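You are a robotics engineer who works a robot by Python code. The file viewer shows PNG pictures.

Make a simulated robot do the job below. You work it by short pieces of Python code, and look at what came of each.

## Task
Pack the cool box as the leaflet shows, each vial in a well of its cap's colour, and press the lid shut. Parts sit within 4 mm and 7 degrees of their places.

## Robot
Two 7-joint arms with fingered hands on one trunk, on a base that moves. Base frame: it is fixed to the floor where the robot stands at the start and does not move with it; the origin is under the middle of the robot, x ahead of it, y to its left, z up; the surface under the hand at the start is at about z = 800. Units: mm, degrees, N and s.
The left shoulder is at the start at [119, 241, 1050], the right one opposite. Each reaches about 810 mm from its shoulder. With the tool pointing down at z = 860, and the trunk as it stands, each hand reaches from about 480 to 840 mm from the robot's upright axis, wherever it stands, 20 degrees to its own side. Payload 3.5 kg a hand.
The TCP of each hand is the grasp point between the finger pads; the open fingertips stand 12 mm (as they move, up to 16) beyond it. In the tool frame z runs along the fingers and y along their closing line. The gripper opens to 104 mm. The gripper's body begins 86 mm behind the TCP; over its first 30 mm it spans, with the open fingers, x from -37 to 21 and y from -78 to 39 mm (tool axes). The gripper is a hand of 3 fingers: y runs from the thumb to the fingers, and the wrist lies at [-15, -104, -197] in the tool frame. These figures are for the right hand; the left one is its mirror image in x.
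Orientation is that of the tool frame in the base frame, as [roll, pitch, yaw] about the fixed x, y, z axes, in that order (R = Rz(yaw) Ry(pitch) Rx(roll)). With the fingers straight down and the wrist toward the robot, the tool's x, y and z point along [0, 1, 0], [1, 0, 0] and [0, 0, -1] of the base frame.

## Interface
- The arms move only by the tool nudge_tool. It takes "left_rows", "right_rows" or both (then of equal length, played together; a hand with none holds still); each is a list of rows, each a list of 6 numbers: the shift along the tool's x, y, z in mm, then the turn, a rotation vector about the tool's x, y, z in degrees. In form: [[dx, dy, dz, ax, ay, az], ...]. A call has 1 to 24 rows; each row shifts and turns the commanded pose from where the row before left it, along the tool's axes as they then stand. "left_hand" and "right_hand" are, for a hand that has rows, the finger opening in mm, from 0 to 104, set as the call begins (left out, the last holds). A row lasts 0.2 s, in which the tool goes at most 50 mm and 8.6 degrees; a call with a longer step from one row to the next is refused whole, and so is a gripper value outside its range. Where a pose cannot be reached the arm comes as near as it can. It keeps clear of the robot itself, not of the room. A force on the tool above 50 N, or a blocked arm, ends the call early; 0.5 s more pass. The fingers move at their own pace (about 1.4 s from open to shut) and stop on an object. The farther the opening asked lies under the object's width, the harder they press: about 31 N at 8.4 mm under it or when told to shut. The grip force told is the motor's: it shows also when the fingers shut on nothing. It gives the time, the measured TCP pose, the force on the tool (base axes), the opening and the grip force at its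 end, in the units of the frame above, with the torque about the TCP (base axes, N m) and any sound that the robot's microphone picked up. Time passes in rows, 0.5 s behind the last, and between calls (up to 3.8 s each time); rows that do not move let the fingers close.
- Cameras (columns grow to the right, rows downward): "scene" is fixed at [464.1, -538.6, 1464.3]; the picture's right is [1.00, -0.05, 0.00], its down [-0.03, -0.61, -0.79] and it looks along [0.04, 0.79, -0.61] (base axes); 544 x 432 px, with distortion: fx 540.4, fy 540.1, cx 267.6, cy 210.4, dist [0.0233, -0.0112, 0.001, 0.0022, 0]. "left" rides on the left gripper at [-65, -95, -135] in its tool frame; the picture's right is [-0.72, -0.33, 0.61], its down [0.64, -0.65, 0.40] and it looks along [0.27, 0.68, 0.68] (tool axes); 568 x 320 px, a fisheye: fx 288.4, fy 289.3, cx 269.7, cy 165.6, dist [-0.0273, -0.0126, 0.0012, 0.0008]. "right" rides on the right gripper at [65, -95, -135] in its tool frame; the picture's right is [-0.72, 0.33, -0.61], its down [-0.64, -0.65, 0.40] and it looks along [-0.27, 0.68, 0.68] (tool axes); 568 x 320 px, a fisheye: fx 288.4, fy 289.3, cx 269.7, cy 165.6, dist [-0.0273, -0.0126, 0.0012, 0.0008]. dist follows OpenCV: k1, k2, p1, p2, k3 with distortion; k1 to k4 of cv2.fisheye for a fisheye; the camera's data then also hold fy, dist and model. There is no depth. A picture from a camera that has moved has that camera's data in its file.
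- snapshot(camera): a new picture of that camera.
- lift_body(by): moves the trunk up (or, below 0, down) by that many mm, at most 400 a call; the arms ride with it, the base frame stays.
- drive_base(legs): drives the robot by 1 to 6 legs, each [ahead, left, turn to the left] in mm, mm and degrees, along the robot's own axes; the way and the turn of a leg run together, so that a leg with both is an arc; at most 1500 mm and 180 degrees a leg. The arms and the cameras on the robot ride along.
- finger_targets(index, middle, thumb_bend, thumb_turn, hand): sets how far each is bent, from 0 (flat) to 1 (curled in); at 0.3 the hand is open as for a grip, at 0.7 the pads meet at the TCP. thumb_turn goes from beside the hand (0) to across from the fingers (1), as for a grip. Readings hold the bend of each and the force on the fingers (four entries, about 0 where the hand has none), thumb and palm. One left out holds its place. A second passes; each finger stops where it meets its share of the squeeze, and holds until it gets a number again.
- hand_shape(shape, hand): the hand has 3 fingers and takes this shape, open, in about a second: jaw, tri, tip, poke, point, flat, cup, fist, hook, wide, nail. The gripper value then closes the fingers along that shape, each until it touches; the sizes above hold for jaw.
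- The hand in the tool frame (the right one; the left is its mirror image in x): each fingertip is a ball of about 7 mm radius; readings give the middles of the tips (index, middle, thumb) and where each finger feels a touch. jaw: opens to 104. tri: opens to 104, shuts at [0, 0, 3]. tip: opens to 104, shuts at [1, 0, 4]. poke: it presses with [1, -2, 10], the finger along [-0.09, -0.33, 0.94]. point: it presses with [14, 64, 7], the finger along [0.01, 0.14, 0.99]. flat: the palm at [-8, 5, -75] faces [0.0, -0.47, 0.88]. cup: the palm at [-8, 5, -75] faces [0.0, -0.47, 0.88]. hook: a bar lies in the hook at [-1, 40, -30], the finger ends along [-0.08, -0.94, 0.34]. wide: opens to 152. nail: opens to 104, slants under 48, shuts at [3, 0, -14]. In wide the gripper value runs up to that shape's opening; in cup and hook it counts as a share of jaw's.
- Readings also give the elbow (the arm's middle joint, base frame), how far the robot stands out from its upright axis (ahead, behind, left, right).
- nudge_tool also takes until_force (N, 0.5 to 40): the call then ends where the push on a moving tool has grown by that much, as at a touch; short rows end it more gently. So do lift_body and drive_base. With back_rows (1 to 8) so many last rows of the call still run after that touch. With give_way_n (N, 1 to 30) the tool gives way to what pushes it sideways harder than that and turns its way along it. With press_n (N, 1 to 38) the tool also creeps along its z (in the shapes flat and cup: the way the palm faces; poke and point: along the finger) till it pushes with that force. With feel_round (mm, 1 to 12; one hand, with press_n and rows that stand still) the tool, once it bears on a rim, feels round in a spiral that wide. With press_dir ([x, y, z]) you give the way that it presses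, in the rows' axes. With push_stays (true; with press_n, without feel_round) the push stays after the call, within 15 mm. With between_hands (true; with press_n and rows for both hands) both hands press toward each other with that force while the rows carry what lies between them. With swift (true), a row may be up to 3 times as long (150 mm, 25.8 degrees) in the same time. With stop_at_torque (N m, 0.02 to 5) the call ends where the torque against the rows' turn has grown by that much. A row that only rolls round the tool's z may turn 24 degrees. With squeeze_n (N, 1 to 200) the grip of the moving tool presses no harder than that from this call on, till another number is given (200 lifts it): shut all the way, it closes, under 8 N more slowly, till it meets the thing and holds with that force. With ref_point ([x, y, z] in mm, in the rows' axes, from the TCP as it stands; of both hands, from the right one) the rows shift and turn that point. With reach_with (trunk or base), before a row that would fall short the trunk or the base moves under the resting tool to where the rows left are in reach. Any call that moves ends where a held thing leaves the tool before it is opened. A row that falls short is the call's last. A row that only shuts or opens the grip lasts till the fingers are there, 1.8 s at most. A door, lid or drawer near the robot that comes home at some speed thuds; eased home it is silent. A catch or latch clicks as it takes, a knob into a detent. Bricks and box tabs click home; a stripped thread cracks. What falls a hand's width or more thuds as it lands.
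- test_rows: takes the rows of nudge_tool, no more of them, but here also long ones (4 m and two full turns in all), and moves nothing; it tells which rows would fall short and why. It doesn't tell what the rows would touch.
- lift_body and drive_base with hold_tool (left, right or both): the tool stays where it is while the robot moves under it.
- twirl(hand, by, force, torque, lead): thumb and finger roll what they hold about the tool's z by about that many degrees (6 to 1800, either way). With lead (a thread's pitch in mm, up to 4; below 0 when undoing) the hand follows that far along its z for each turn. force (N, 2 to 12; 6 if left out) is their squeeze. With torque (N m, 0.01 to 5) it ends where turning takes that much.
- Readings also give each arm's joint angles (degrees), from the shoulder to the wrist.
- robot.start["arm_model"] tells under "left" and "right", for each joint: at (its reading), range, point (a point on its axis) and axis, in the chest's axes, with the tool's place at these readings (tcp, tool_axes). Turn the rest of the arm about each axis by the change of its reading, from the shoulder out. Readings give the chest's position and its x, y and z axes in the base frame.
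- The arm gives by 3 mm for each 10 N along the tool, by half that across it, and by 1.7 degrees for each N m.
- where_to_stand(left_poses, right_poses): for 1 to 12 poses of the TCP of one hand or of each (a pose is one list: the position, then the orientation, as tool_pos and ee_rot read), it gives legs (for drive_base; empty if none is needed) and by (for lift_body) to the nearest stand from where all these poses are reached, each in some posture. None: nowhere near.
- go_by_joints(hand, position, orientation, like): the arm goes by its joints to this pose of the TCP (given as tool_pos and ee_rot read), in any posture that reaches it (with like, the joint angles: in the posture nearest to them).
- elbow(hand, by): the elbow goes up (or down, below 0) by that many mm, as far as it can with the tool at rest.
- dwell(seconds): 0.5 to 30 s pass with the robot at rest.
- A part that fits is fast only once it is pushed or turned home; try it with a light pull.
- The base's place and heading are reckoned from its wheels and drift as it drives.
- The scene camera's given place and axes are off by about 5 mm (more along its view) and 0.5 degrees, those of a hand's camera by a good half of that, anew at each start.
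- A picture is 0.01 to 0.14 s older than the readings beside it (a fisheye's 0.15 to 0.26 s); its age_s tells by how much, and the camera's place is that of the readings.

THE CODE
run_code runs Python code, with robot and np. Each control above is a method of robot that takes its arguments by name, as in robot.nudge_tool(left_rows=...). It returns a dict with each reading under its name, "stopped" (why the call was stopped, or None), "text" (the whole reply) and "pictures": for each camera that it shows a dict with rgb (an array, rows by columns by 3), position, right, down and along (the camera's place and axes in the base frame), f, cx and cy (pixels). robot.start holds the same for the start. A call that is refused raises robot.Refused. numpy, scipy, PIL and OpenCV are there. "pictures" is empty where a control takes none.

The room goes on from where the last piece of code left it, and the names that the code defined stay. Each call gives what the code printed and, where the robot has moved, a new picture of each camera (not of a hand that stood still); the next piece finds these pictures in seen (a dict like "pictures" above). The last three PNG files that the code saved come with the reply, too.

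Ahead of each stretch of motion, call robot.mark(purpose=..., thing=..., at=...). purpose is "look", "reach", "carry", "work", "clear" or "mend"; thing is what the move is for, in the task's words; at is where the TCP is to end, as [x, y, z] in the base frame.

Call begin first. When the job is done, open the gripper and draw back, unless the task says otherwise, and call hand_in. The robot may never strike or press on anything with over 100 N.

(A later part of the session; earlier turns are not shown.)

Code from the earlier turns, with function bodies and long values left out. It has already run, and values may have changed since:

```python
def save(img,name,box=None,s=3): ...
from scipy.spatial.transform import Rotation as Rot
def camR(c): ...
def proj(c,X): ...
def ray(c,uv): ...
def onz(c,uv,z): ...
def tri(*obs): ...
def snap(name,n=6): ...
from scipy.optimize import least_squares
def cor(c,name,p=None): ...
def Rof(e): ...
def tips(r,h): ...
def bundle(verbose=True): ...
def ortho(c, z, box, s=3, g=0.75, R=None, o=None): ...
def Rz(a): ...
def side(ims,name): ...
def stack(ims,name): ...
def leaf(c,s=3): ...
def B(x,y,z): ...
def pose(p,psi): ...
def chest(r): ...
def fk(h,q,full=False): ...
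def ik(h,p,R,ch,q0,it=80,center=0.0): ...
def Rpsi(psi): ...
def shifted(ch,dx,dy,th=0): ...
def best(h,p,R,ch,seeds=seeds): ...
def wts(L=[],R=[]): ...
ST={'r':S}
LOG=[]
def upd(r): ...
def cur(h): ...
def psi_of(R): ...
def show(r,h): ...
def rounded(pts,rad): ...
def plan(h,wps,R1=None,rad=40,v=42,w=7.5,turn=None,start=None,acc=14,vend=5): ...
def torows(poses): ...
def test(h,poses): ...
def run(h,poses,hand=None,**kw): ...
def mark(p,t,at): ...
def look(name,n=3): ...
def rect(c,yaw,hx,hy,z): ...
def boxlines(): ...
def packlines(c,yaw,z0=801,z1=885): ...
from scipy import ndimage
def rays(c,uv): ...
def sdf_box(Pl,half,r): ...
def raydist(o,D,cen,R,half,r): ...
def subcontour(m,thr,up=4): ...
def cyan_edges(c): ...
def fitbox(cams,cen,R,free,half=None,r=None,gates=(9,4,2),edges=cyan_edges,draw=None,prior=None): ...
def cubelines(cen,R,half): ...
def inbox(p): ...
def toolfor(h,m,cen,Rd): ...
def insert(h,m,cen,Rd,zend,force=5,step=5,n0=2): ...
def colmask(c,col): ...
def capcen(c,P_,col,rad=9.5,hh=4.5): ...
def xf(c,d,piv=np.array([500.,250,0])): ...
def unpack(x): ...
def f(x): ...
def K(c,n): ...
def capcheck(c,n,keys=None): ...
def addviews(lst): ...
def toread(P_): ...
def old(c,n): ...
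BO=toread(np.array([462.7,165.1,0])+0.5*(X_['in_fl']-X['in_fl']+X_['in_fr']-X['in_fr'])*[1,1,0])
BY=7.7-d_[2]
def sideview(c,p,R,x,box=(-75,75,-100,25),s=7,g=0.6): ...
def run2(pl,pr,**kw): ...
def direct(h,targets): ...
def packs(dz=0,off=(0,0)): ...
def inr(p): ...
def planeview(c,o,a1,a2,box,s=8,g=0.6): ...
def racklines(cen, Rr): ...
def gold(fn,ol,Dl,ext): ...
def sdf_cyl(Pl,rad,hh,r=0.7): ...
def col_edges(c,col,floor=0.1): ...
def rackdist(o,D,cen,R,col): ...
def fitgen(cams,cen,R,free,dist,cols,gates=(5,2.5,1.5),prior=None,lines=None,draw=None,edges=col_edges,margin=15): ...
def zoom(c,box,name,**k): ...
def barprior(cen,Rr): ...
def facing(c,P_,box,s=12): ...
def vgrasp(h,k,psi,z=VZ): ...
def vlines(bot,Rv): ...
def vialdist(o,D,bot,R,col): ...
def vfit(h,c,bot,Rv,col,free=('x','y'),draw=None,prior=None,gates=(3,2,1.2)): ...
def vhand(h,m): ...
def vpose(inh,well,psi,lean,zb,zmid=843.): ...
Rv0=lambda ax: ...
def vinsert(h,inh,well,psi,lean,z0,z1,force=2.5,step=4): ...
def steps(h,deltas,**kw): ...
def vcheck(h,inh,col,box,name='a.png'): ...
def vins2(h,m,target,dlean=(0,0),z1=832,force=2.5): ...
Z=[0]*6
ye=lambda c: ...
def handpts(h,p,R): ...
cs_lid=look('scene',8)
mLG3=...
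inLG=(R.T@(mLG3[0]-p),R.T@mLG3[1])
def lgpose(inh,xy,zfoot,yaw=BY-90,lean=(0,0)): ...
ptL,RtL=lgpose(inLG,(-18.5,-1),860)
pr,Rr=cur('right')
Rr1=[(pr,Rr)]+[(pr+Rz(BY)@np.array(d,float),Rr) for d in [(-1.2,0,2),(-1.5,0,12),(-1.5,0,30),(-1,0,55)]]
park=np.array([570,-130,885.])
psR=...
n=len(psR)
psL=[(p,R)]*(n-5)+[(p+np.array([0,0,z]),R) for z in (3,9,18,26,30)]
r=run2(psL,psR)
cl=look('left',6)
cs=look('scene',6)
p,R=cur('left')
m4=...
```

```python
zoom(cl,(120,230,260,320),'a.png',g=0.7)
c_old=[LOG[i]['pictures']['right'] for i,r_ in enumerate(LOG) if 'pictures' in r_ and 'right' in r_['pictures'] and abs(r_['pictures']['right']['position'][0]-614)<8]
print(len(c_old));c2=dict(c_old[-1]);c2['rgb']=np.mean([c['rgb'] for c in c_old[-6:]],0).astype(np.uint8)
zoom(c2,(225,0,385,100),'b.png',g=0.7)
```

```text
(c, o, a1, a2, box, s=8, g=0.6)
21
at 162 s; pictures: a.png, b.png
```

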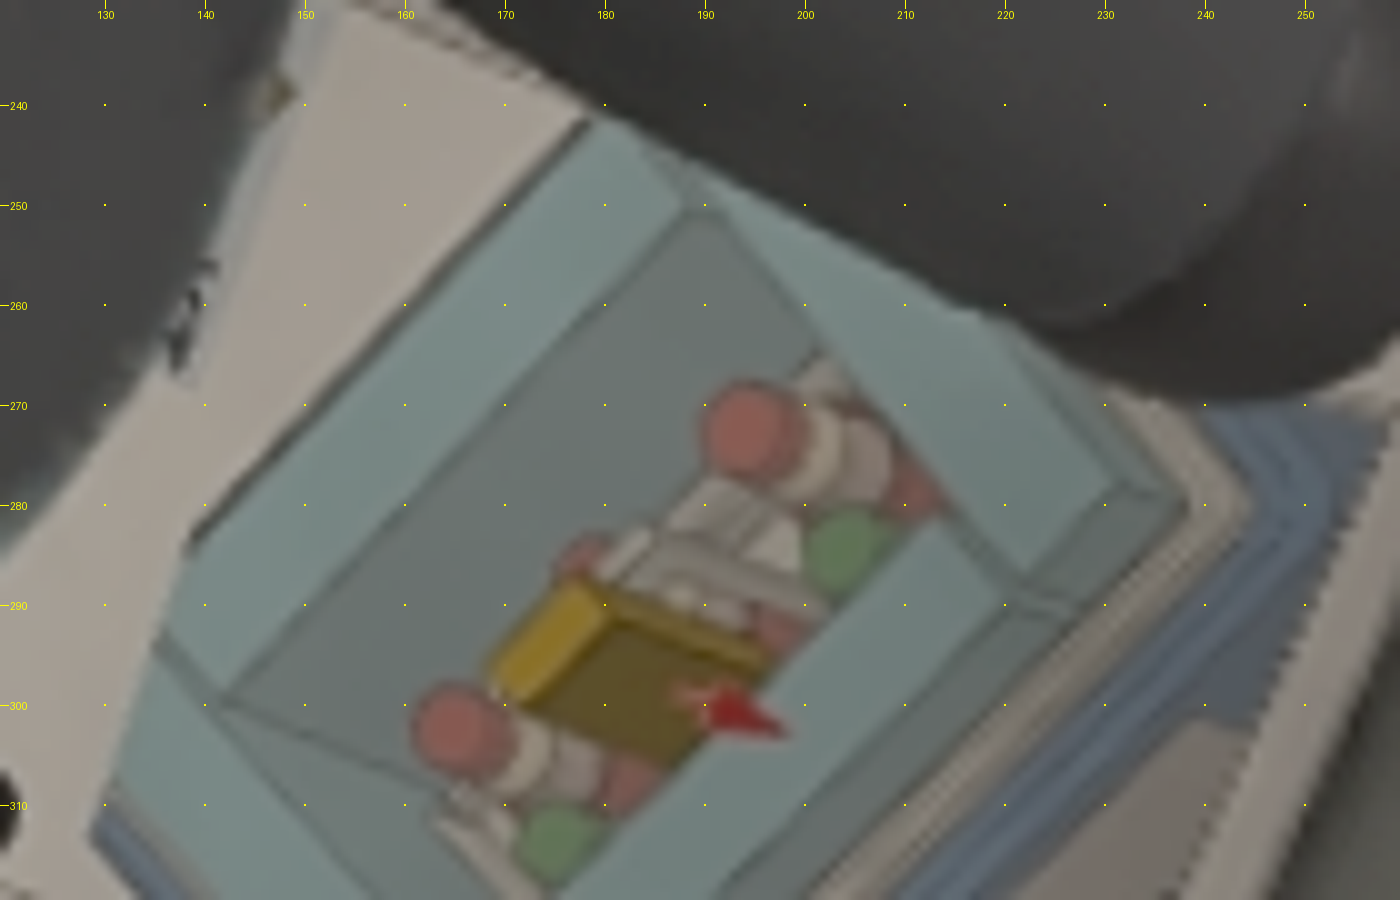

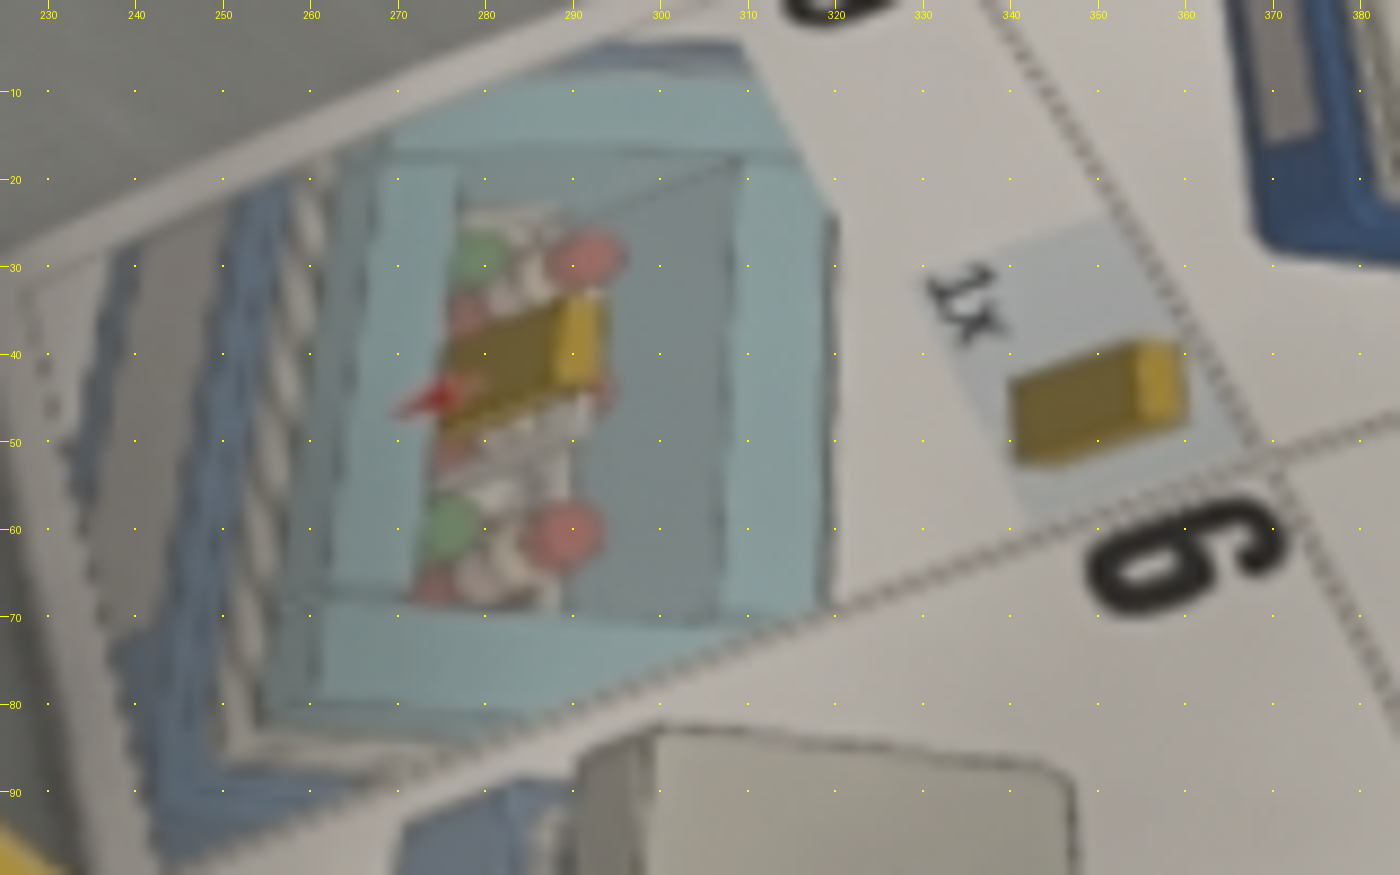

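```python
p,R=cur('left');inLG=(R.T@(m4[0]-p),R.T@m4[1])
ptL,RtL=lgpose(inLG,(-18.8,-1),859)
psL=plan('left',[p+[-8,0,50],np.array([620,200,992.]),np.r_[ptL[:2],992],ptL],RtL,rad=26,turn=(1,3),v=36)
test('left',psL)
for pl_,Rl_ in psL: print(np.round(inbox(pl_+Rl_@(inLG[0]-inLG[1][:,2]*30))),end=' ')
mark('carry','logger',ptL)
r=run('left',torows(psL)+[Z]*3)
cl=look('left',6);cs=look('scene',6);p,R=cur('left')
m5=fitbox([K(cl,'left')],p+R@inLG[0],R@inLG[1],['x','y','rz','rx','ry'],half=(15,7.6,30.1),r=2,gates=(2,1.5,1.0),edges=ye,draw='a.png')
print('logger in tool',R.T@(m5[0]-p),np.round(R.T@m5[1],3).tolist(),r['left_touch'])
print('foot',inbox(m5[0]-m5[1][:,2]*30),'lean',Rz(BY).T@m5[1][:,2]*57.3,'cam',inbox(K(cl,'left')['position']))
ortho(K(cl,'left'),850,(-50,20,-35,35),11,R=Rz(BY),o=BO,g=0.5).save('b.png')
zoom(cs,(200,170,290,260),'c.png',g=0.6)
```

```text
16 rows: every row is in reach
left fingertips at the last pose, as now bent (base frame): [[430.0, 151.0, 913.0], [445.0, 141.0, 912.0], [437.0, 180.0, 912.0]]
[239.  -0. 831.] [237.   0. 843.] [232.   1. 867.] [215.   5. 895.] [192.  10. 915.] [171.  14. 930.] [149.  14. 936.] [126.  12. 936.] [103.   9. 936.] [ 79.   7. 936.] [ 54.   5. 936.] [ 26.   2. 936.] [ -7.  -0. 934.] [-19.  -1. 907.] [-19.  -1. 883.] [-19.  -1. 867.] [-19.  -1. 859.] t=166.2 stop=None left p=[434.7 162.3 914.2] psi=-93.6 rot=[177.6, -2.3, -3.5] F=[-0.4, 0.2, 0.0] T=[-0.01, 0.0, 0.0] w=22.2 gf=7.6
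   tips [[-6.2, 14.7, 3.6], [11.2, 22.9, 4.2], [1.1, -16.6, 2.8]] ff [0.4, 6.7, 0.0, 0.1, 6.5, 0.0] q [113.4, 20.1, -86.5, 118.0, 93.2, -53.1, 5.6] elbow [460.2, 553.1, 1089.8] chest [150.2, 234.5, 1058.0] base [53.5, 232.3, 0.2]
   >> left joints allow a turn about the tool's z of: [170.0, -170.0]
fit [442.1 157.4 888.8] rpy [  1.8   0.3 -80.8] half [15.   7.6 30.1] n [48] med 0.23
logger in tool [ 6.7  3.4 25.9] [[0.219, 0.976, 0.011], [0.974, -0.219, 0.054], [0.055, -0.001, -0.998]] [[1.2, 14.5, 2.9], [10.8, 16.5, 4.0], [2.1, -12.0, 3.1]]
foot [-19.4  -3.1 858.8] lean [-1.7 -0.3 57.3] cam [ -71.1  112.  1040.4]
at 166 s; pictures: scene, left, a.png, b.png, c.png
```

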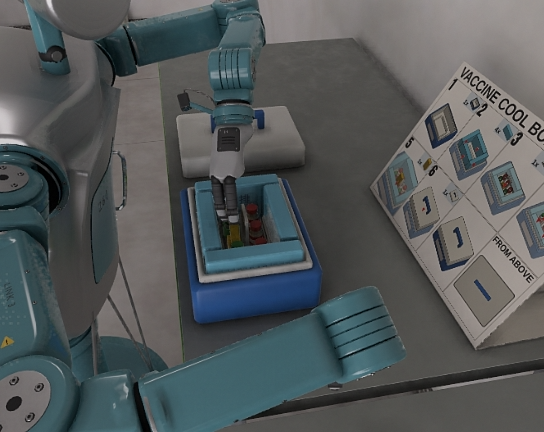

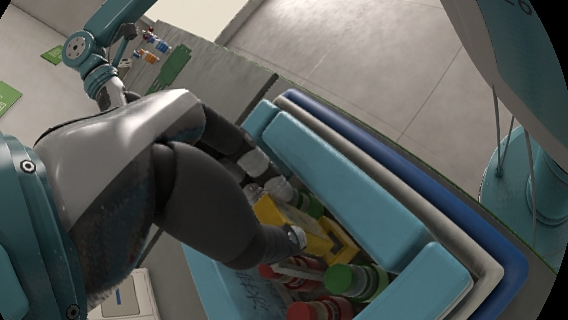

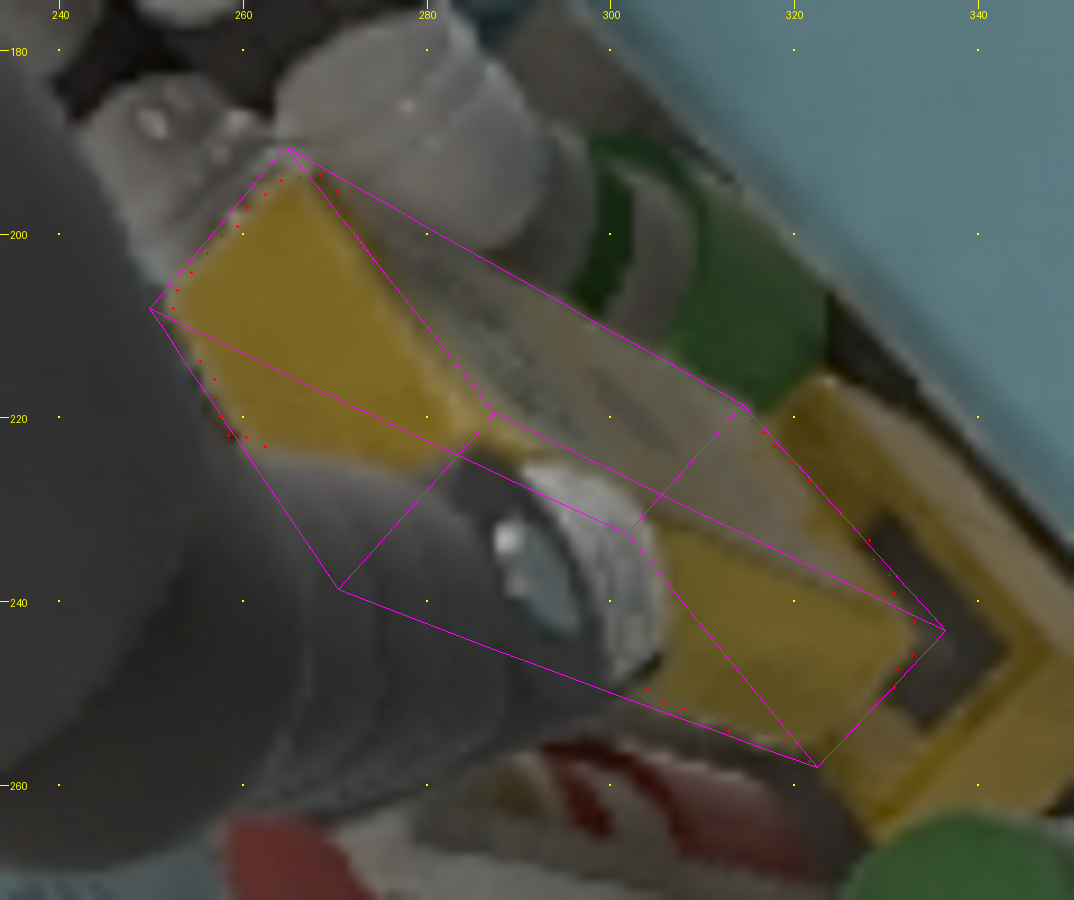

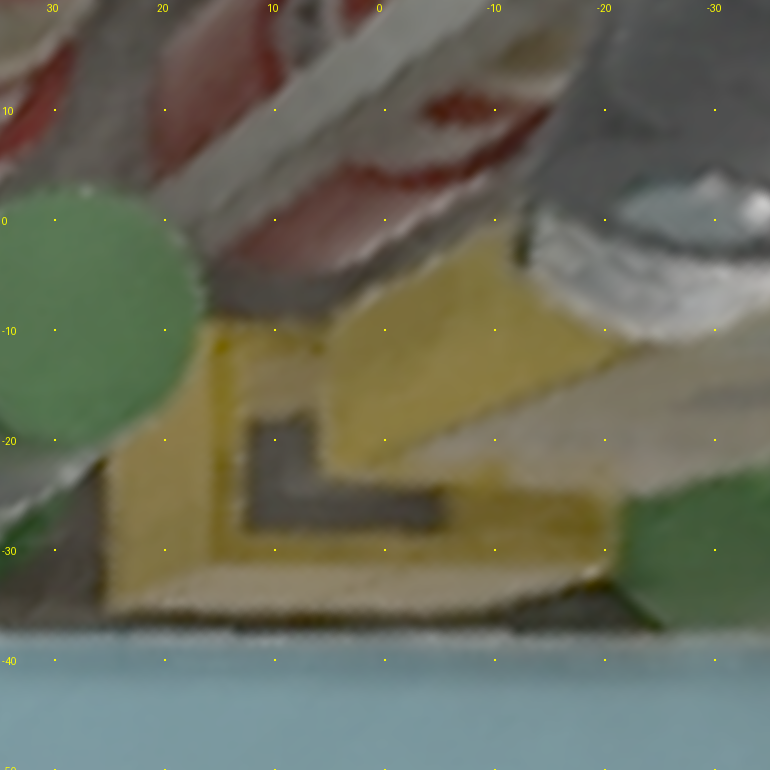

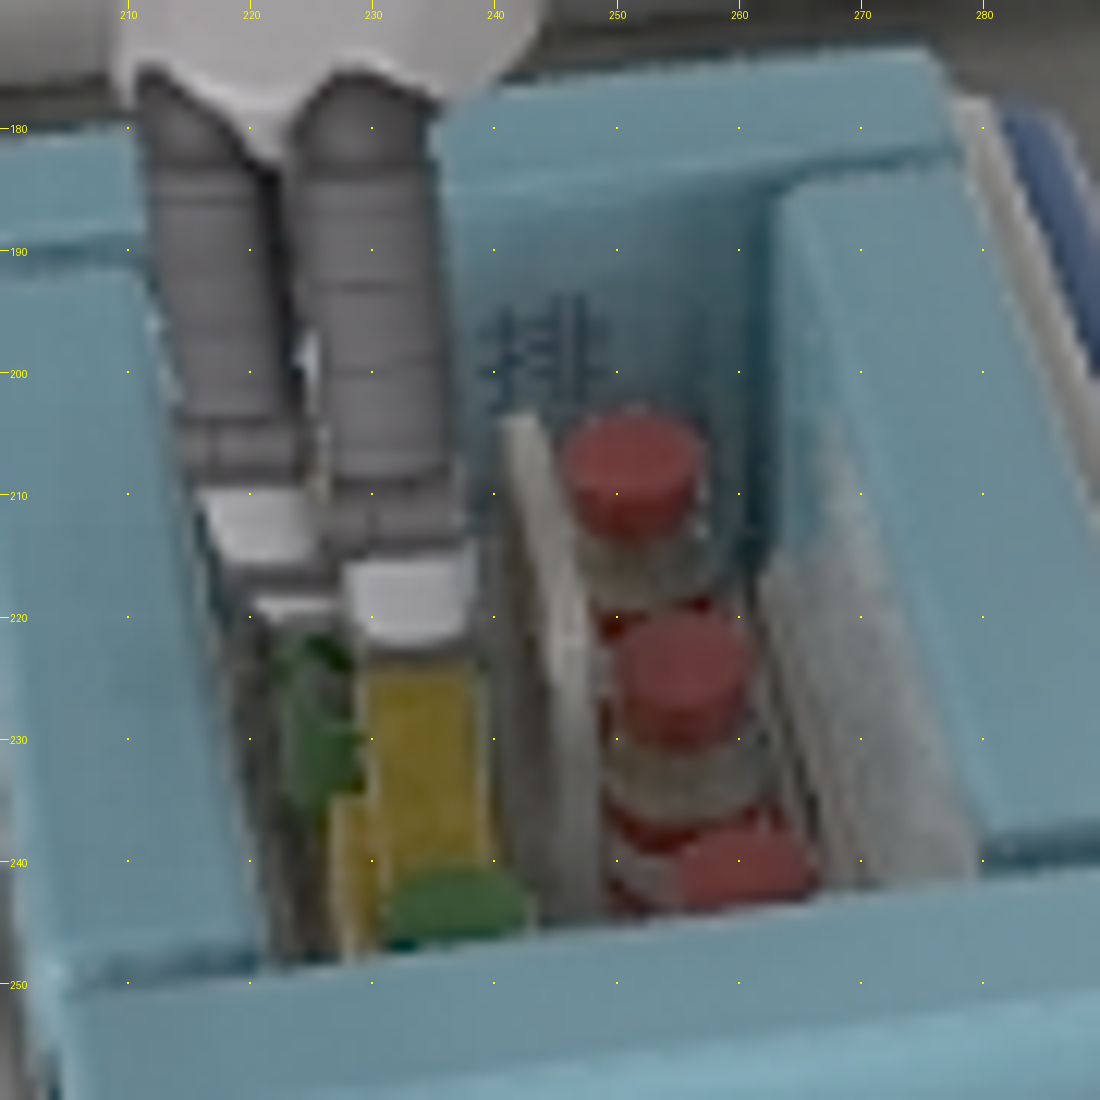

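```python
foot=m5[0]-m5[1][:,2]*30
f_=inbox(foot)
r=vins2('left',(foot,m5[1]),(f_[0]-0.9,f_[1]+0.2),dlean=(1.3,0.2),z1=833,force=2.0)
print(r['left_touch'])
```

```text
t=168.6 stop=None left p=[434.8 163.2 887.8] psi=-93.6 rot=[177.2, -1.1, -3.5] F=[0.8, -1.1, -0.1] T=[-0.03, 0.0, 0.0] w=22.0 gf=7.9
   tips [[-6.2, 14.7, 3.6], [11.5, 21.1, 3.7], [0.8, -18.2, 3.2]] ff [0.5, 6.7, 0.1, 0.1, 6.1, 0.0] q [110.0, 20.9, -88.4, 118.3, 90.6, -51.2, 4.8] elbow [460.9, 556.4, 1073.6] chest [150.2, 234.5, 1058.0] base [53.5, 232.3, 0.2]
   >> left joints allow a turn about the tool's z of: [180.0, -170.0]
  foot [-20.4  -2.4 832.2]
[[1.0, 13.8, 3.4], [11.0, 16.7, 3.5], [2.9, -11.9, 2.4]]
at 169 s; pictures: scene, left
```

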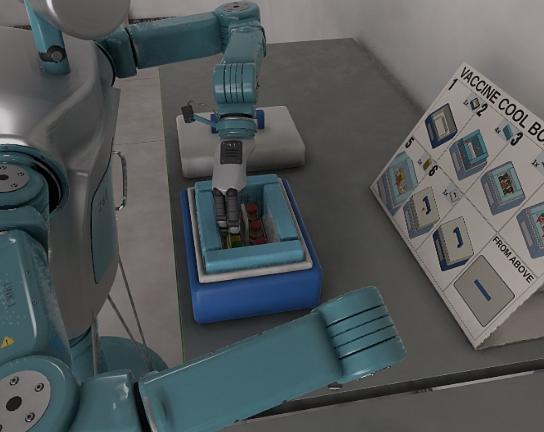

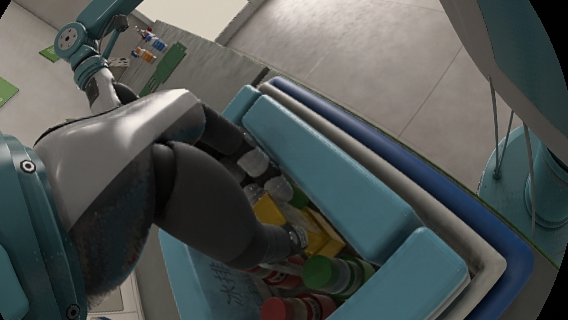

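```python
r=steps('left',[[0,0,-2],[0,0,-2]],until_force=2.0)
mark('clear','logger',cur('left')[0]+[0,0,80])
r=run('left',[[0,0.6,0,0,0,0],Z,Z],hand=33)
print(r['left_touch'])
cs=look('scene',6)
cs_lid2=[LOG[i]['pictures']['scene'] for i in range(len(LOG)) if 'pictures' in LOG[i] and 'scene' in LOG[i]['pictures']]
zoom(cs_lid,(165,95,320,190),'a.png',g=0.8)
Rs=[(i,r_['pictures']['right']) for i,r_ in enumerate(LOG) if 'pictures' in r_ and 'right' in r_['pictures']]
last=None
for i,c in Rs:
    q=np.round(c['position'])
    if last is None or np.abs(q-last).max()>3: print(i,q,np.round(proj(K(c,'right'),np.array([[450,545,880.]]))))
    last=q
Ls=[(i,r_['pictures']['left']) for i,r_ in enumerate(LOG) if 'pictures' in r_ and 'left' in r_['pictures']]
last=None
for i,c in Ls:
    q=np.round(c['position'])
    if last is None or np.abs(q-last).max()>3: print('L',i,q,np.round(proj(K(c,'left'),np.array([[450,545,880.]]))))
    last=q
```

```text
t=169.5 stop=None left p=[435.4 163.3 886.4] psi=-93.6 rot=[177.2, -1.1, -3.5] F=[0.1, -0.8, -0.4] T=[-0.04, -0.02, -0.01] w=22.3 gf=8.2
   tips [[-6.2, 14.7, 3.6], [11.5, 21.1, 3.7], [-0.3, -17.6, 3.0]] ff [0.7, 6.9, 0.0, 0.1, 6.3, 0.0] q [111.1, 20.9, -89.4, 118.5, 90.8, -50.3, 5.1] elbow [464.6, 555.8, 1076.0] chest [153.1, 233.9, 1053.8] base [53.5, 232.3, 0.2]
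   >> left joints allow a turn about the tool's z of: [180.0, -170.0]
t=171.1 stop=None left p=[435.6 163.7 883.1] psi=-93.6 rot=[177.2, -1.1, -3.5] F=[-0.7, -0.1, -0.6] T=[-0.02, -0.03, -0.03] w=31.7 gf=0.0
   tips [[-5.8, 23.5, 4.1], [10.9, 23.9, 4.6], [1.5, -24.0, 3.3]] ff [0.3, 0.0, 0.0, 0.0, 0.0, 0.1] q [111.1, 20.7, -89.4, 118.4, 90.8, -50.3, 5.2] elbow [462.0, 558.7, 1076.1] chest [153.3, 233.9, 1053.8] base [53.5, 232.3, 0.2]
   >> left joints allow a turn about the tool's z of: [180.0, -170.0]
Traceback (most recent call last):
  File "code109", line 4, in <module>
    print(r['left_touch'])
          ~^^^^^^^^^^^^^^
KeyError: 'left_touch'
at 171 s; pictures: scene, left
```

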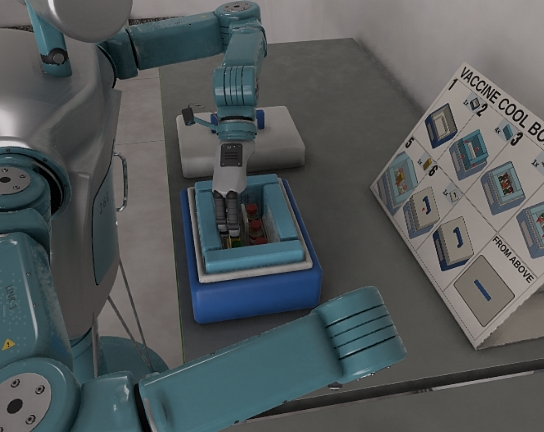

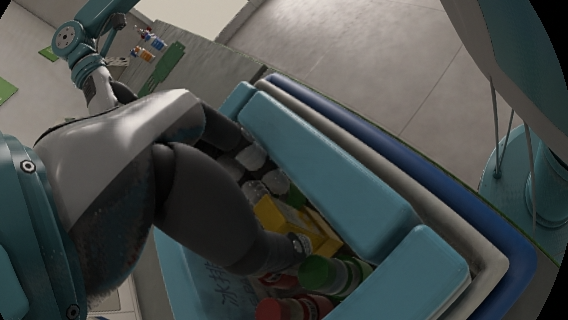

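```python
zoom(cs_lid,(165,95,320,190),'a.png',g=0.8)
Rs=[(i,r_['pictures']['right']) for i,r_ in enumerate(LOG) if 'pictures' in r_ and 'right' in r_['pictures']]
last=None
for i,c in Rs:
    q=np.round(c['position'])
    if last is None or np.abs(q-last).max()>3: print(i,q,np.round(proj(K(c,'right'),np.array([[450,545,880.]]))))
    last=q
Ls=[(i,r_['pictures']['left']) for i,r_ in enumerate(LOG) if 'pictures' in r_ and 'left' in r_['pictures']]
last=None
for i,c in Ls:
    q=np.round(c['position'])
    if last is None or np.abs(q-last).max()>3: print('L',i,q,np.round(proj(K(c,'left'),np.array([[450,545,880.]]))))
    last=q
```

```text
4 [ 378.   55. 1262.] [[-55.  44.]]
103 [ 430.  289. 1262.] [[-36. 147.]]
110 [ 565. -121. 1154.] [[285.  24.]]
120 [ 603. -122. 1013.] [[313. -25.]]
138 [ 426.  -31. 1114.] [[322.  66.]]
142 [ 425.  -33. 1036.] [[350.  50.]]
169 [ 672.  -54. 1052.] [[314.   4.]]
214 [601.   2. 990.] [[ 144. -117.]]
274 [ 418.    7. 1049.] [[378.  91.]]
281 [ 418.   11. 1025.] [[392.  84.]]
297 [613.  78. 990.] [[ 103. -117.]]
345 [ 416.   37. 1054.] [[316.  17.]]
368 [ 403. -158.  987.] [[317. -35.]]
399 [ 415.   69. 1049.] [[309.  33.]]
413 [ 422.   71. 1018.] [[323.  20.]]
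L 1 [ 330.  456. 1090.] [[338. 438.]]
L 11 [ 336.  450. 1090.] [[346. 441.]]
L 16 [ 335.  451. 1018.] [[294. 480.]]
L 26 [ 391.  461. 1010.] [[345. 460.]]
L 34 [ 386.  464. 1012.] [[338. 454.]]
L 38 [ 373.  343. 1109.] [[427. 504.]]
L 48 [ 364.  340. 1032.] [[405. 548.]]
L 60 [ 520.  165. 1013.] [[108. 419.]]
L 72 [ 438.   97. 1117.] [[145. 372.]]
L 79 [ 436.   99. 1037.] [[ 97. 370.]]
L 90 [ 436.   98. 1090.] [[129. 371.]]
L 100 [ 487.  334. 1090.] [[245. 406.]]
L 150 [ 587.  457. 1012.] [[353. 531.]]
L 155 [ 590.  453. 1010.] [[346. 535.]]
L 159 [ 352.   81. 1125.] [[141. 324.]]
L 163 [ 316.   77. 1068.] [[109. 302.]]
L 183 [ 729.  506. 1017.] [[553. 582.]]
L 198 [ 382.   85. 1140.] [[144. 333.]]
L 202 [ 383.   83. 1066.] [[115. 335.]]
L 206 [ 381.   82. 1040.] [[ 99. 333.]]
L 211 [442. 388. 989.] [[327. 545.]]
L 219 [444. 384. 988.] [[328. 548.]]
L 227 [ 388.  279. 1058.] [[375. 562.]]
L 237 [ 384.  274. 1040.] [[365. 568.]]
L 247 [ 388.  274. 1027.] [[363. 577.]]
L 259 [ 420.  295. 1079.] [[419. 532.]]
L 289 [569. 394. 988.] [[626. 515.]]
L 323 [ 375.  293. 1053.] [[466. 551.]]
L 351 [582. 180. 993.] [[243. 604.]]
L 360 [580. 175. 993.] [[231. 597.]]
L 427 [ 581.  176. 1023.] [[251. 586.]]
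L 440 [ 371.  265. 1042.] [[492. 588.]]
at 171 s; pictures: a.png
```

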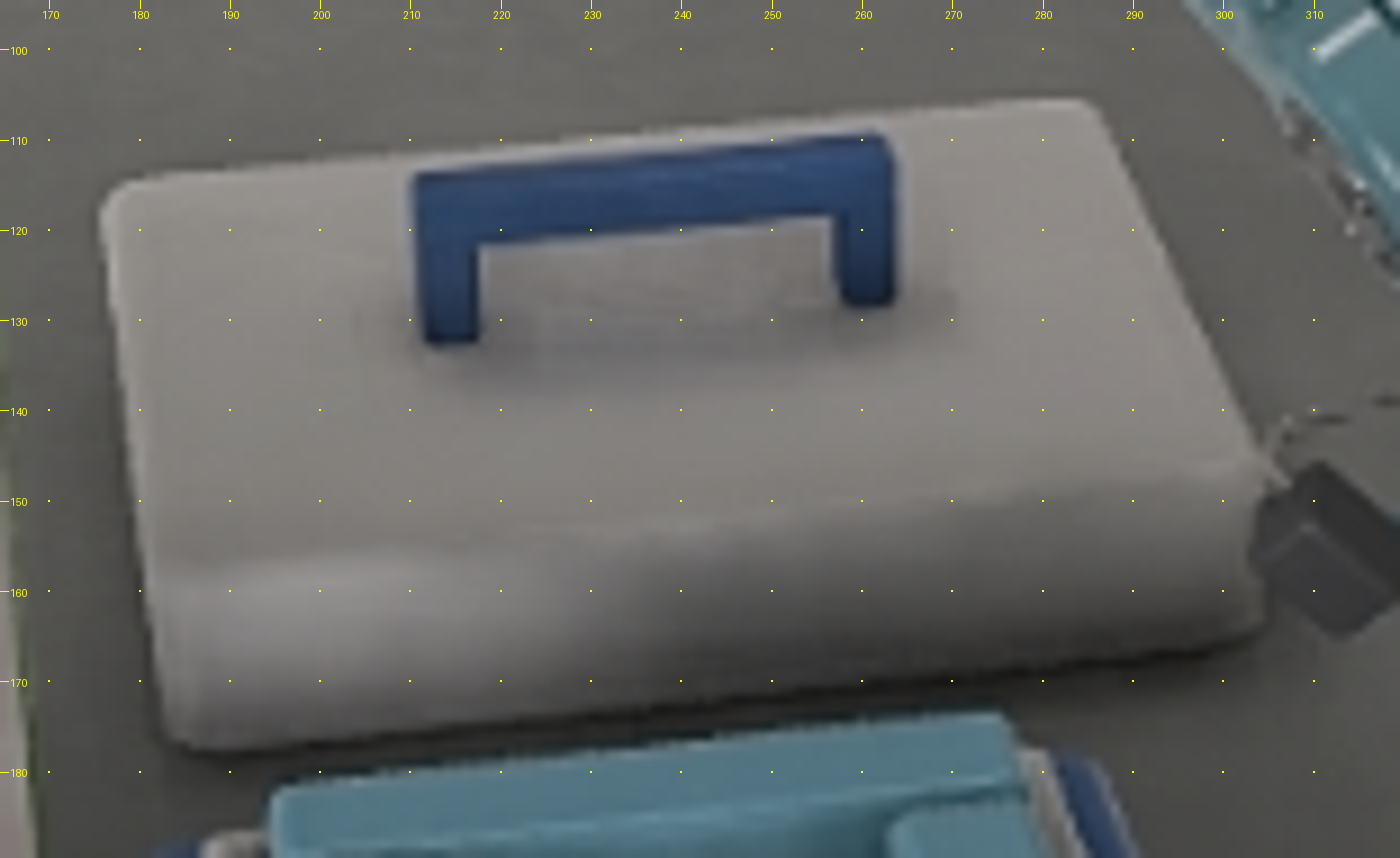

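```python
def avg(i0,name,n=5):
    cc=[LOG[i]['pictures'][name] for i in range(i0,i0+n) if 'pictures' in LOG[i] and name in LOG[i]['pictures']]
    c=dict(cc[-1]);c['rgb']=np.mean([x['rgb'] for x in cc],0).astype(np.uint8);return c
cA=K(avg(274,'right',6),'right');cB=K(avg(399,'right',6),'right');cC=K(avg(413,'right',5),'right');cS=K(cs_lid,'scene')
def blue_edges(c):
    im=c['rgb'].astype(float);m=(im[...,2]-im[...,0])/(im[...,2]+15)*((im[...,2]-im[...,1])>0.12*im[...,2])
    m=ndimage.gaussian_filter(m,0.4)
    return subcontour(m-0.2,0)
def hparts(x):
    cen=np.array([x[0],x[1],x[2]]);R=Rz(x[3]);hl,hw,hh,hp=x[4:8];ztop=x[2]+hh;z0=x[8]
    return [(cen,R,np.array([hl,hw,hh]))]+[(np.r_[cen[:2],(ztop+z0)/2]+R@[s*(hl-hp),0,0],R,np.array([hp,hw,(ztop-z0)/2])) for s in(-1,1)]
def hdist(c,D,x): return np.min([raydist(c['position'],D,*b,1.5) for b in hparts(x)],0)
cams=[cA,cB,cC,cS];E=[blue_edges(c) for c in cams];Dr=[rays(c,e) for c,e in zip(cams,E)]
x=np.array([450,545,880,9,55,7,7,6.5,850.])
for gt in (25,12,6,3):
    sel=[np.abs(hdist(c,d,x))<gt for c,d in zip(cams,Dr)]
    f=lambda v:np.concatenate([hdist(c,d[s],v)/np.linalg.norm(c['position']-x[:3])*c['f'] for c,d,s in zip(cams,Dr,sel)])
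    s_=least_squares(f,x,loss='soft_l1',f_scale=0.5,jac=lambda v:np.stack([(f(v+0.05*e)-f(v-0.05*e))/0.1 for e in np.eye(9)],1),max_nfev=25);x=s_.x
    print(x,[int(s.sum()) for s in sel],np.median(np.abs(f(x))))
xH=x
ims=[]
for c in cams:
    ln=sum([cubelines(*b) for b in hparts(x)],[]);q=proj(c,np.array([l[0] for l in ln]))
    box=(int(q[:,0].min()-10),int(max(0,q[:,1].min()-10)),int(q[:,0].max()+10),int(q[:,1].max()+10))
    ims.append(zoom(c,box,'/tmp/t.png',s=650/(box[2]-box[0]),g=0.7,lines=ln,step=20))
side(ims[:2],'a.png');side(ims[2:],'b.png')
```

```text
[452.3 533.6 887.7   7.8  57.5   7.9   6.5   5.9 855.7] [60, 80, 73, 78] 0.15307223897657798
[452.3 533.6 887.7   7.8  57.5   7.9   6.5   5.9 855.7] [60, 80, 73, 78] 0.15418104798165233
[452.3 533.6 887.7   7.8  57.5   7.9   6.5   5.9 855.7] [60, 80, 73, 78] 0.15418104798165233
[452.3 533.6 887.6   7.8  57.5   7.9   6.5   5.9 855.7] [56, 80, 73, 78] 0.1490036506863242
at 171 s; pictures: a.png, b.png
```

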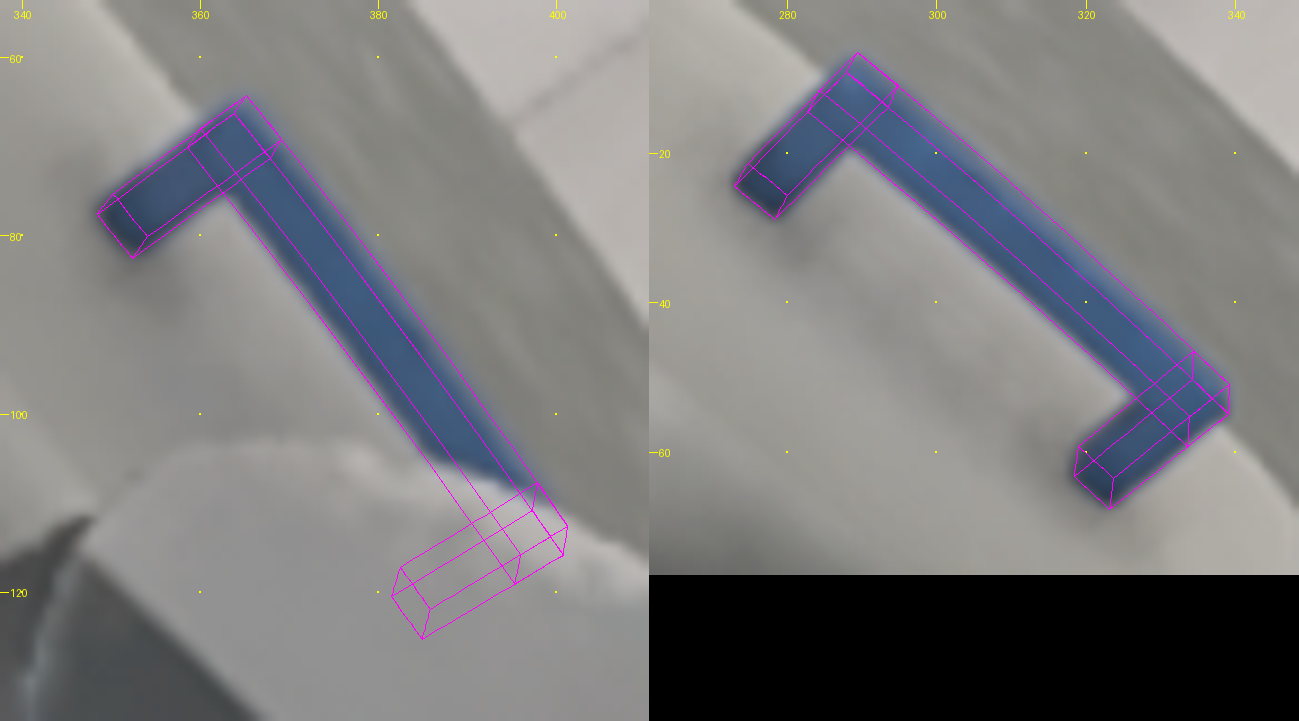

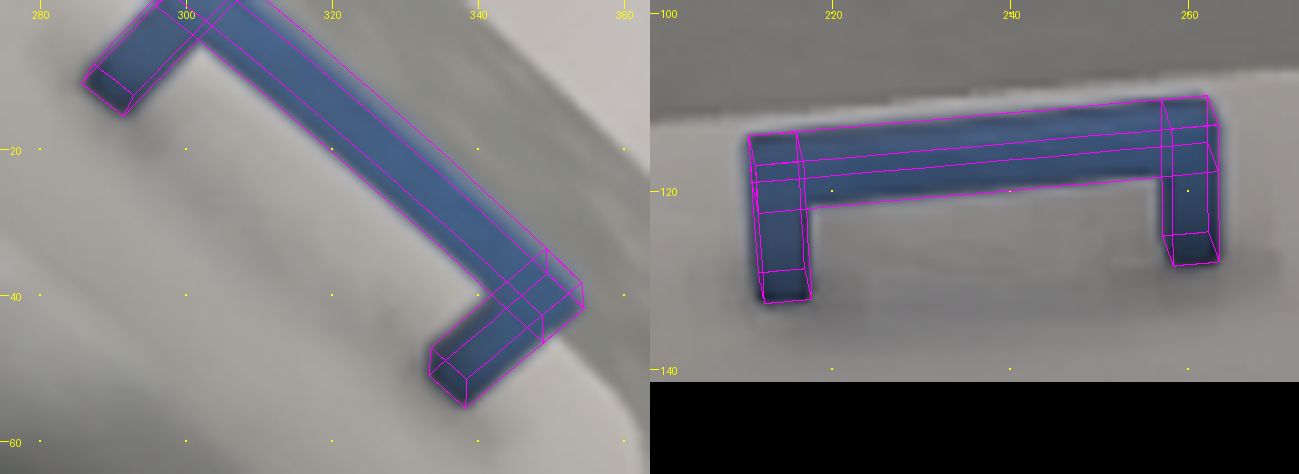

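```python
def lidlines(cen,R,half=(135,103,27.5)): return cubelines(np.array(cen,float),R,np.array(half,float))
ln=lidlines([452.3,533.6,828.3],Rz(7.8))
zoom(cS,(165,95,320,190),'a.png',g=0.8,lines=ln)
zoom(cB,(190,0,380,130),'b.png',g=0.8,lines=ln)
zoom(cA,(270,20,420,160),'c.png',g=0.8,lines=ln)
```

```text
at 171 s; pictures: a.png, b.png, c.png
```

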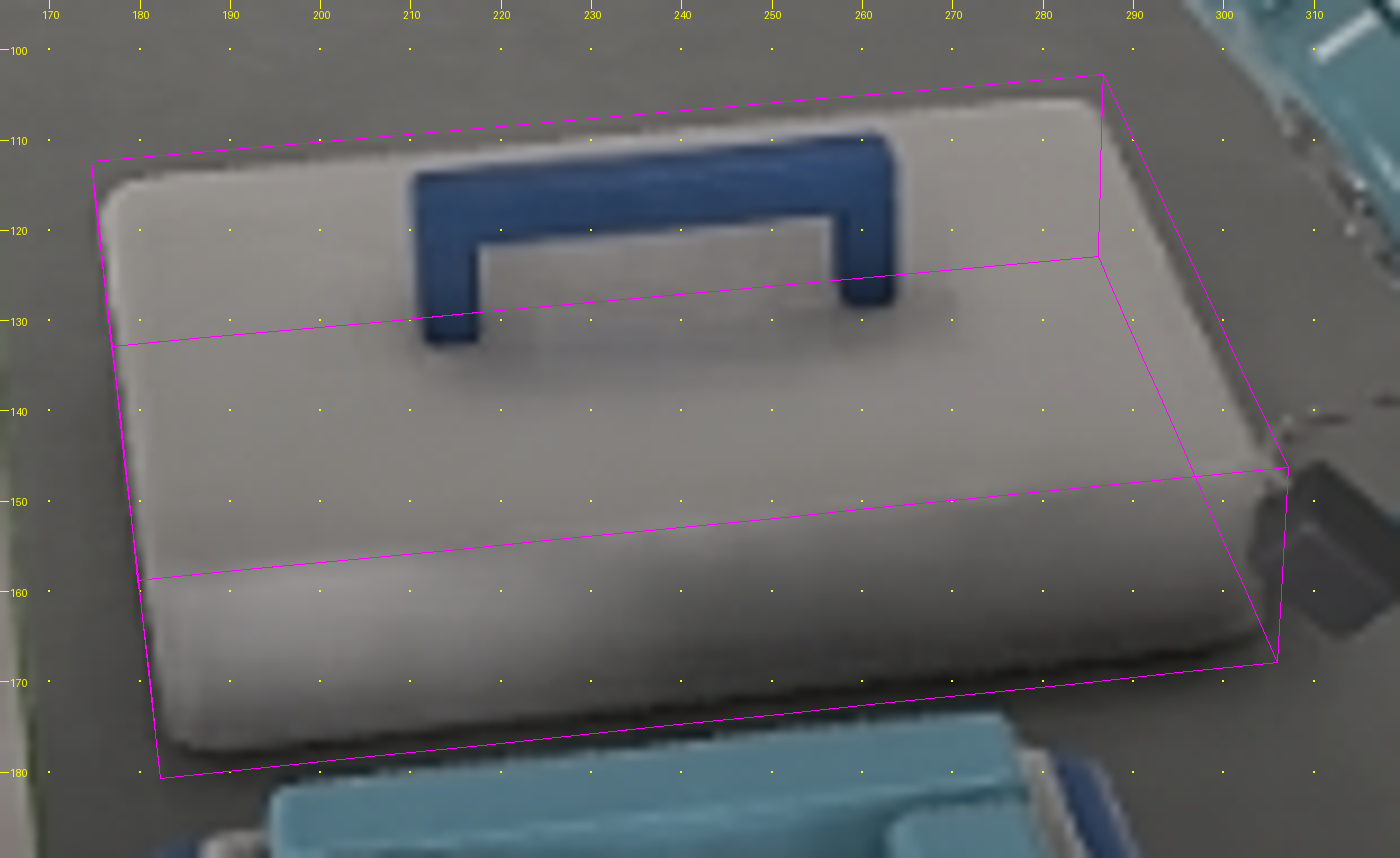

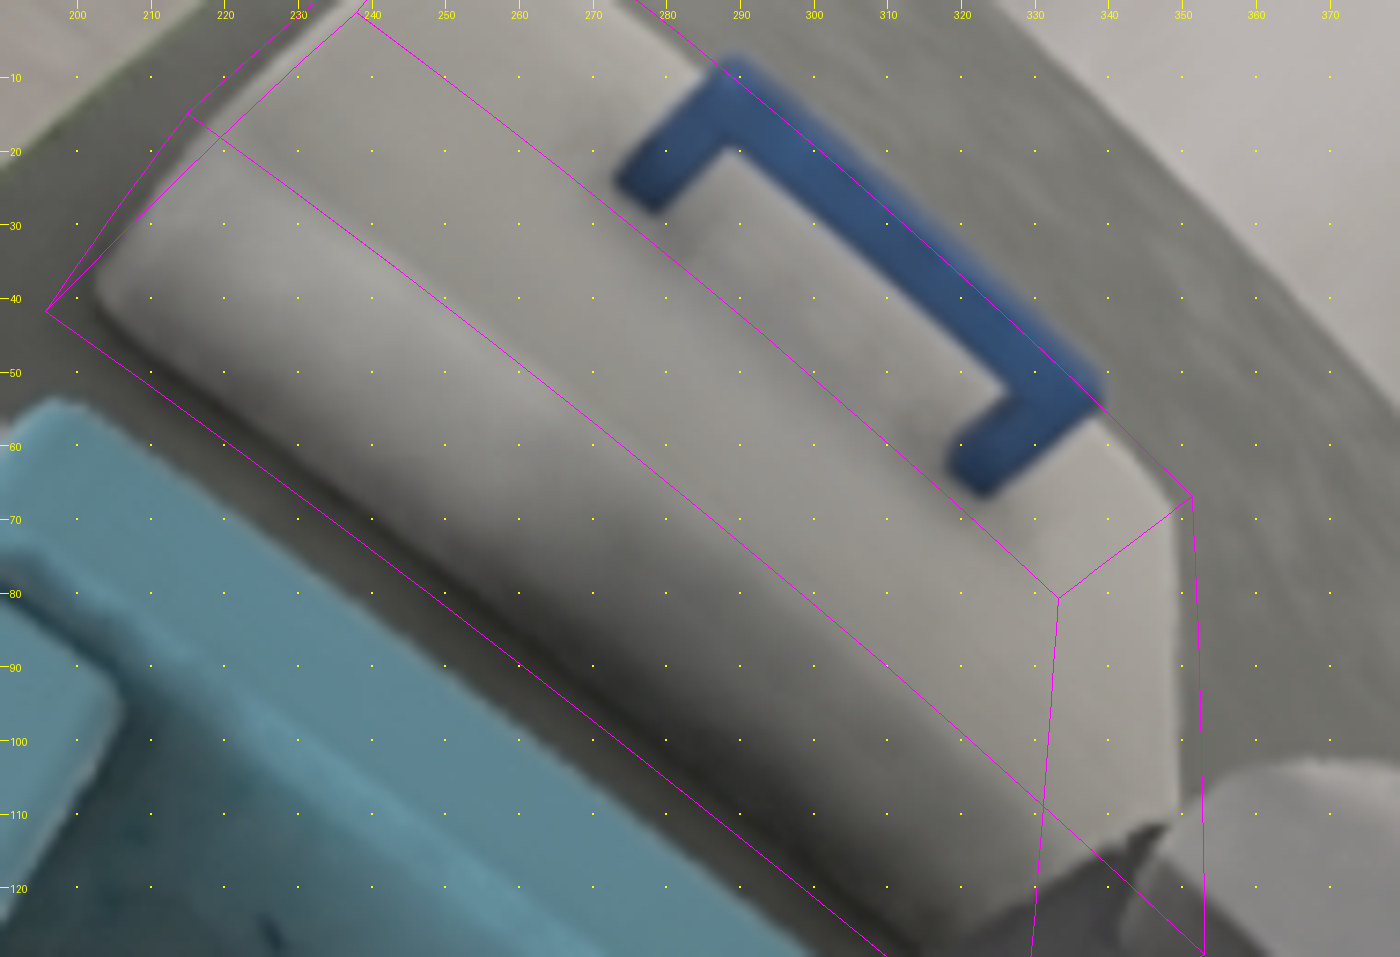

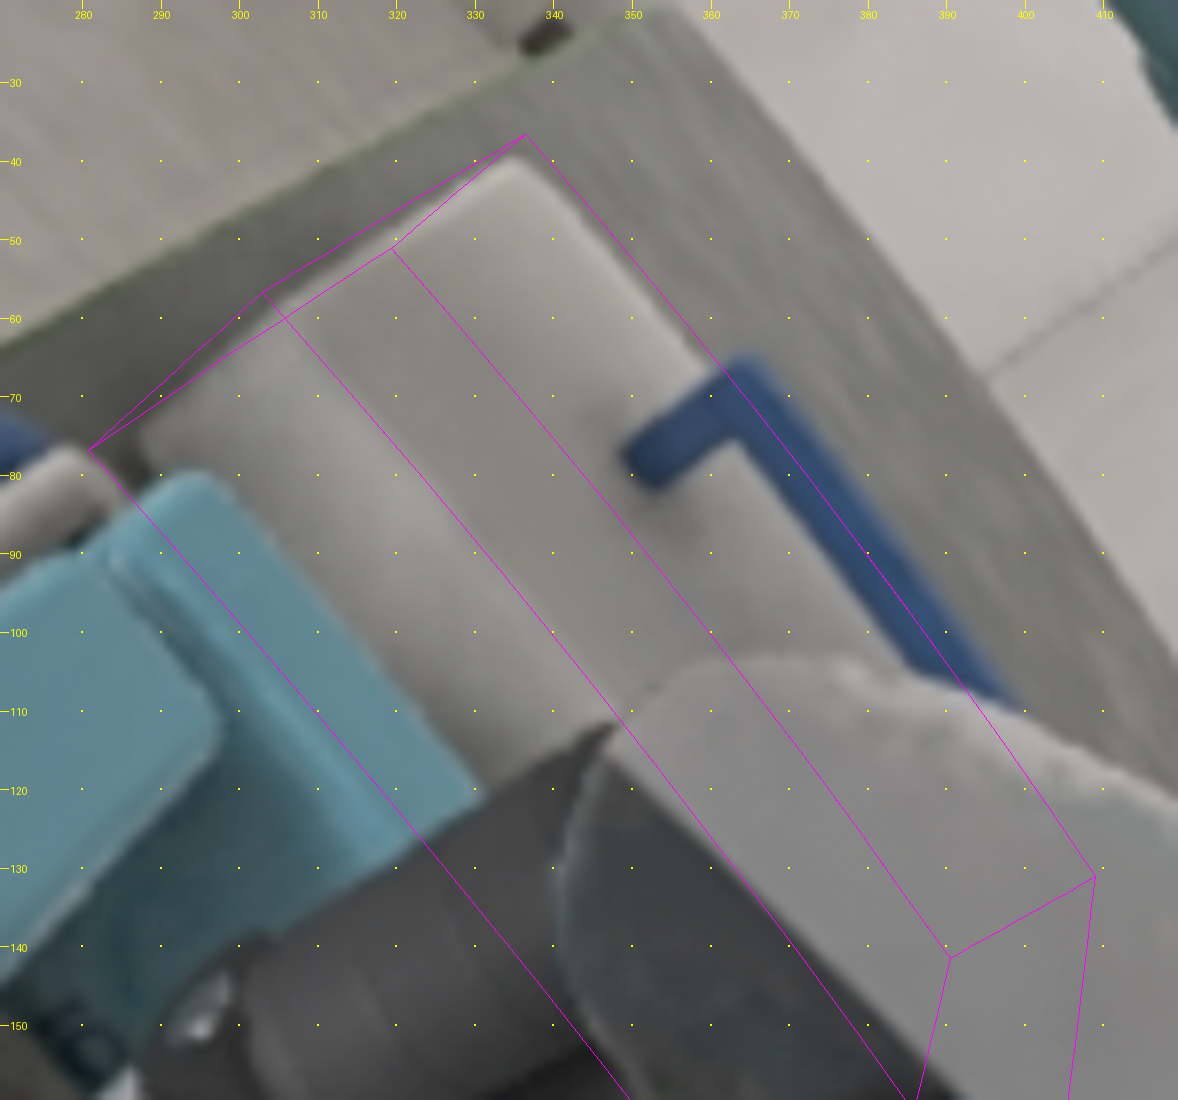

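```python
HC=np.array([452.3,533.6,887.6]);RH=Rpsi(7.8-90)
pH=HC+[0,0,3.5]-RH@np.array([2.0,0,0])
p,R=cur('left')
L1=[(p,R)]+[(p+Rz(BY)@np.array(d,float),R) for d in [(0.5,0,4),(0.8,0,15),(1,0,35),(1,0,60)]]
ps=plan('left',[L1[-1][0]+[0,5,22],np.r_[pH[:2],962],pH],RH,rad=30,start=L1[-1])
test('left',L1+ps[1:])
Rb=Rpsi(BY);pb=B(0,0,0);pb[2]=965;pb=pb-Rb@np.array([2.0,0,0])
for zc in (1005,1015):
  for xm in (470,510):
    rows=direct('left',[(L1[-1][0]+[0,5,22],R),(np.r_[pH[:2],962],RH),(pH,RH),(pH+[0,0,60],RH),(np.array([xm,480,zc]),-70),(np.array([xm,400,zc]),-45),(np.array([xm,320,zc]),-20),(np.array([xm-10,240,zc]),0),(np.r_[pb[:2],zc],Rb),(pb,Rb)])
    print(zc,xm,robot.test_rows(left_rows=rows)['text'])
cs=look('scene',4)
for uv in [(118,140),(118,200),(117,260),(113,290)]:
    d=ray(K(cs,'scene'),uv);o=K(cs,'scene')['position'];print(uv,o+d*(234-o[1])/d[1])
```

```text
18 rows: every row is in reach
left fingertips at the last pose, as now bent (base frame): [[449.0, 510.0, 889.0], [466.0, 511.0, 889.0], [449.0, 557.0, 890.0]]
1005 470 every row is in reach
left fingertips at the last pose, as now bent (base frame): [[487.0, 158.0, 962.0], [485.0, 175.0, 962.0], [439.0, 159.0, 964.0]]
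1005 510 every row is in reach
left fingertips at the last pose, as now bent (base frame): [[487.0, 159.0, 962.0], [485.0, 175.0, 962.0], [439.0, 159.0, 964.0]]
1015 470 every row is in reach
left fingertips at the last pose, as now bent (base frame): [[487.0, 158.0, 962.0], [485.0, 175.0, 962.0], [439.0, 159.0, 964.0]]
1015 510 every row is in reach
left fingertips at the last pose, as now bent (base frame): [[487.0, 159.0, 962.0], [485.0, 175.0, 962.0], [439.0, 159.0, 964.0]]
(118, 140) [ 261.7  234.  1007.9]
(118, 200) [241.5 234.  887.1]
(117, 260) [215.9 234.  744.2]
(113, 290) [194.5 234.  663. ]
at 171 s; pictures: scene
```

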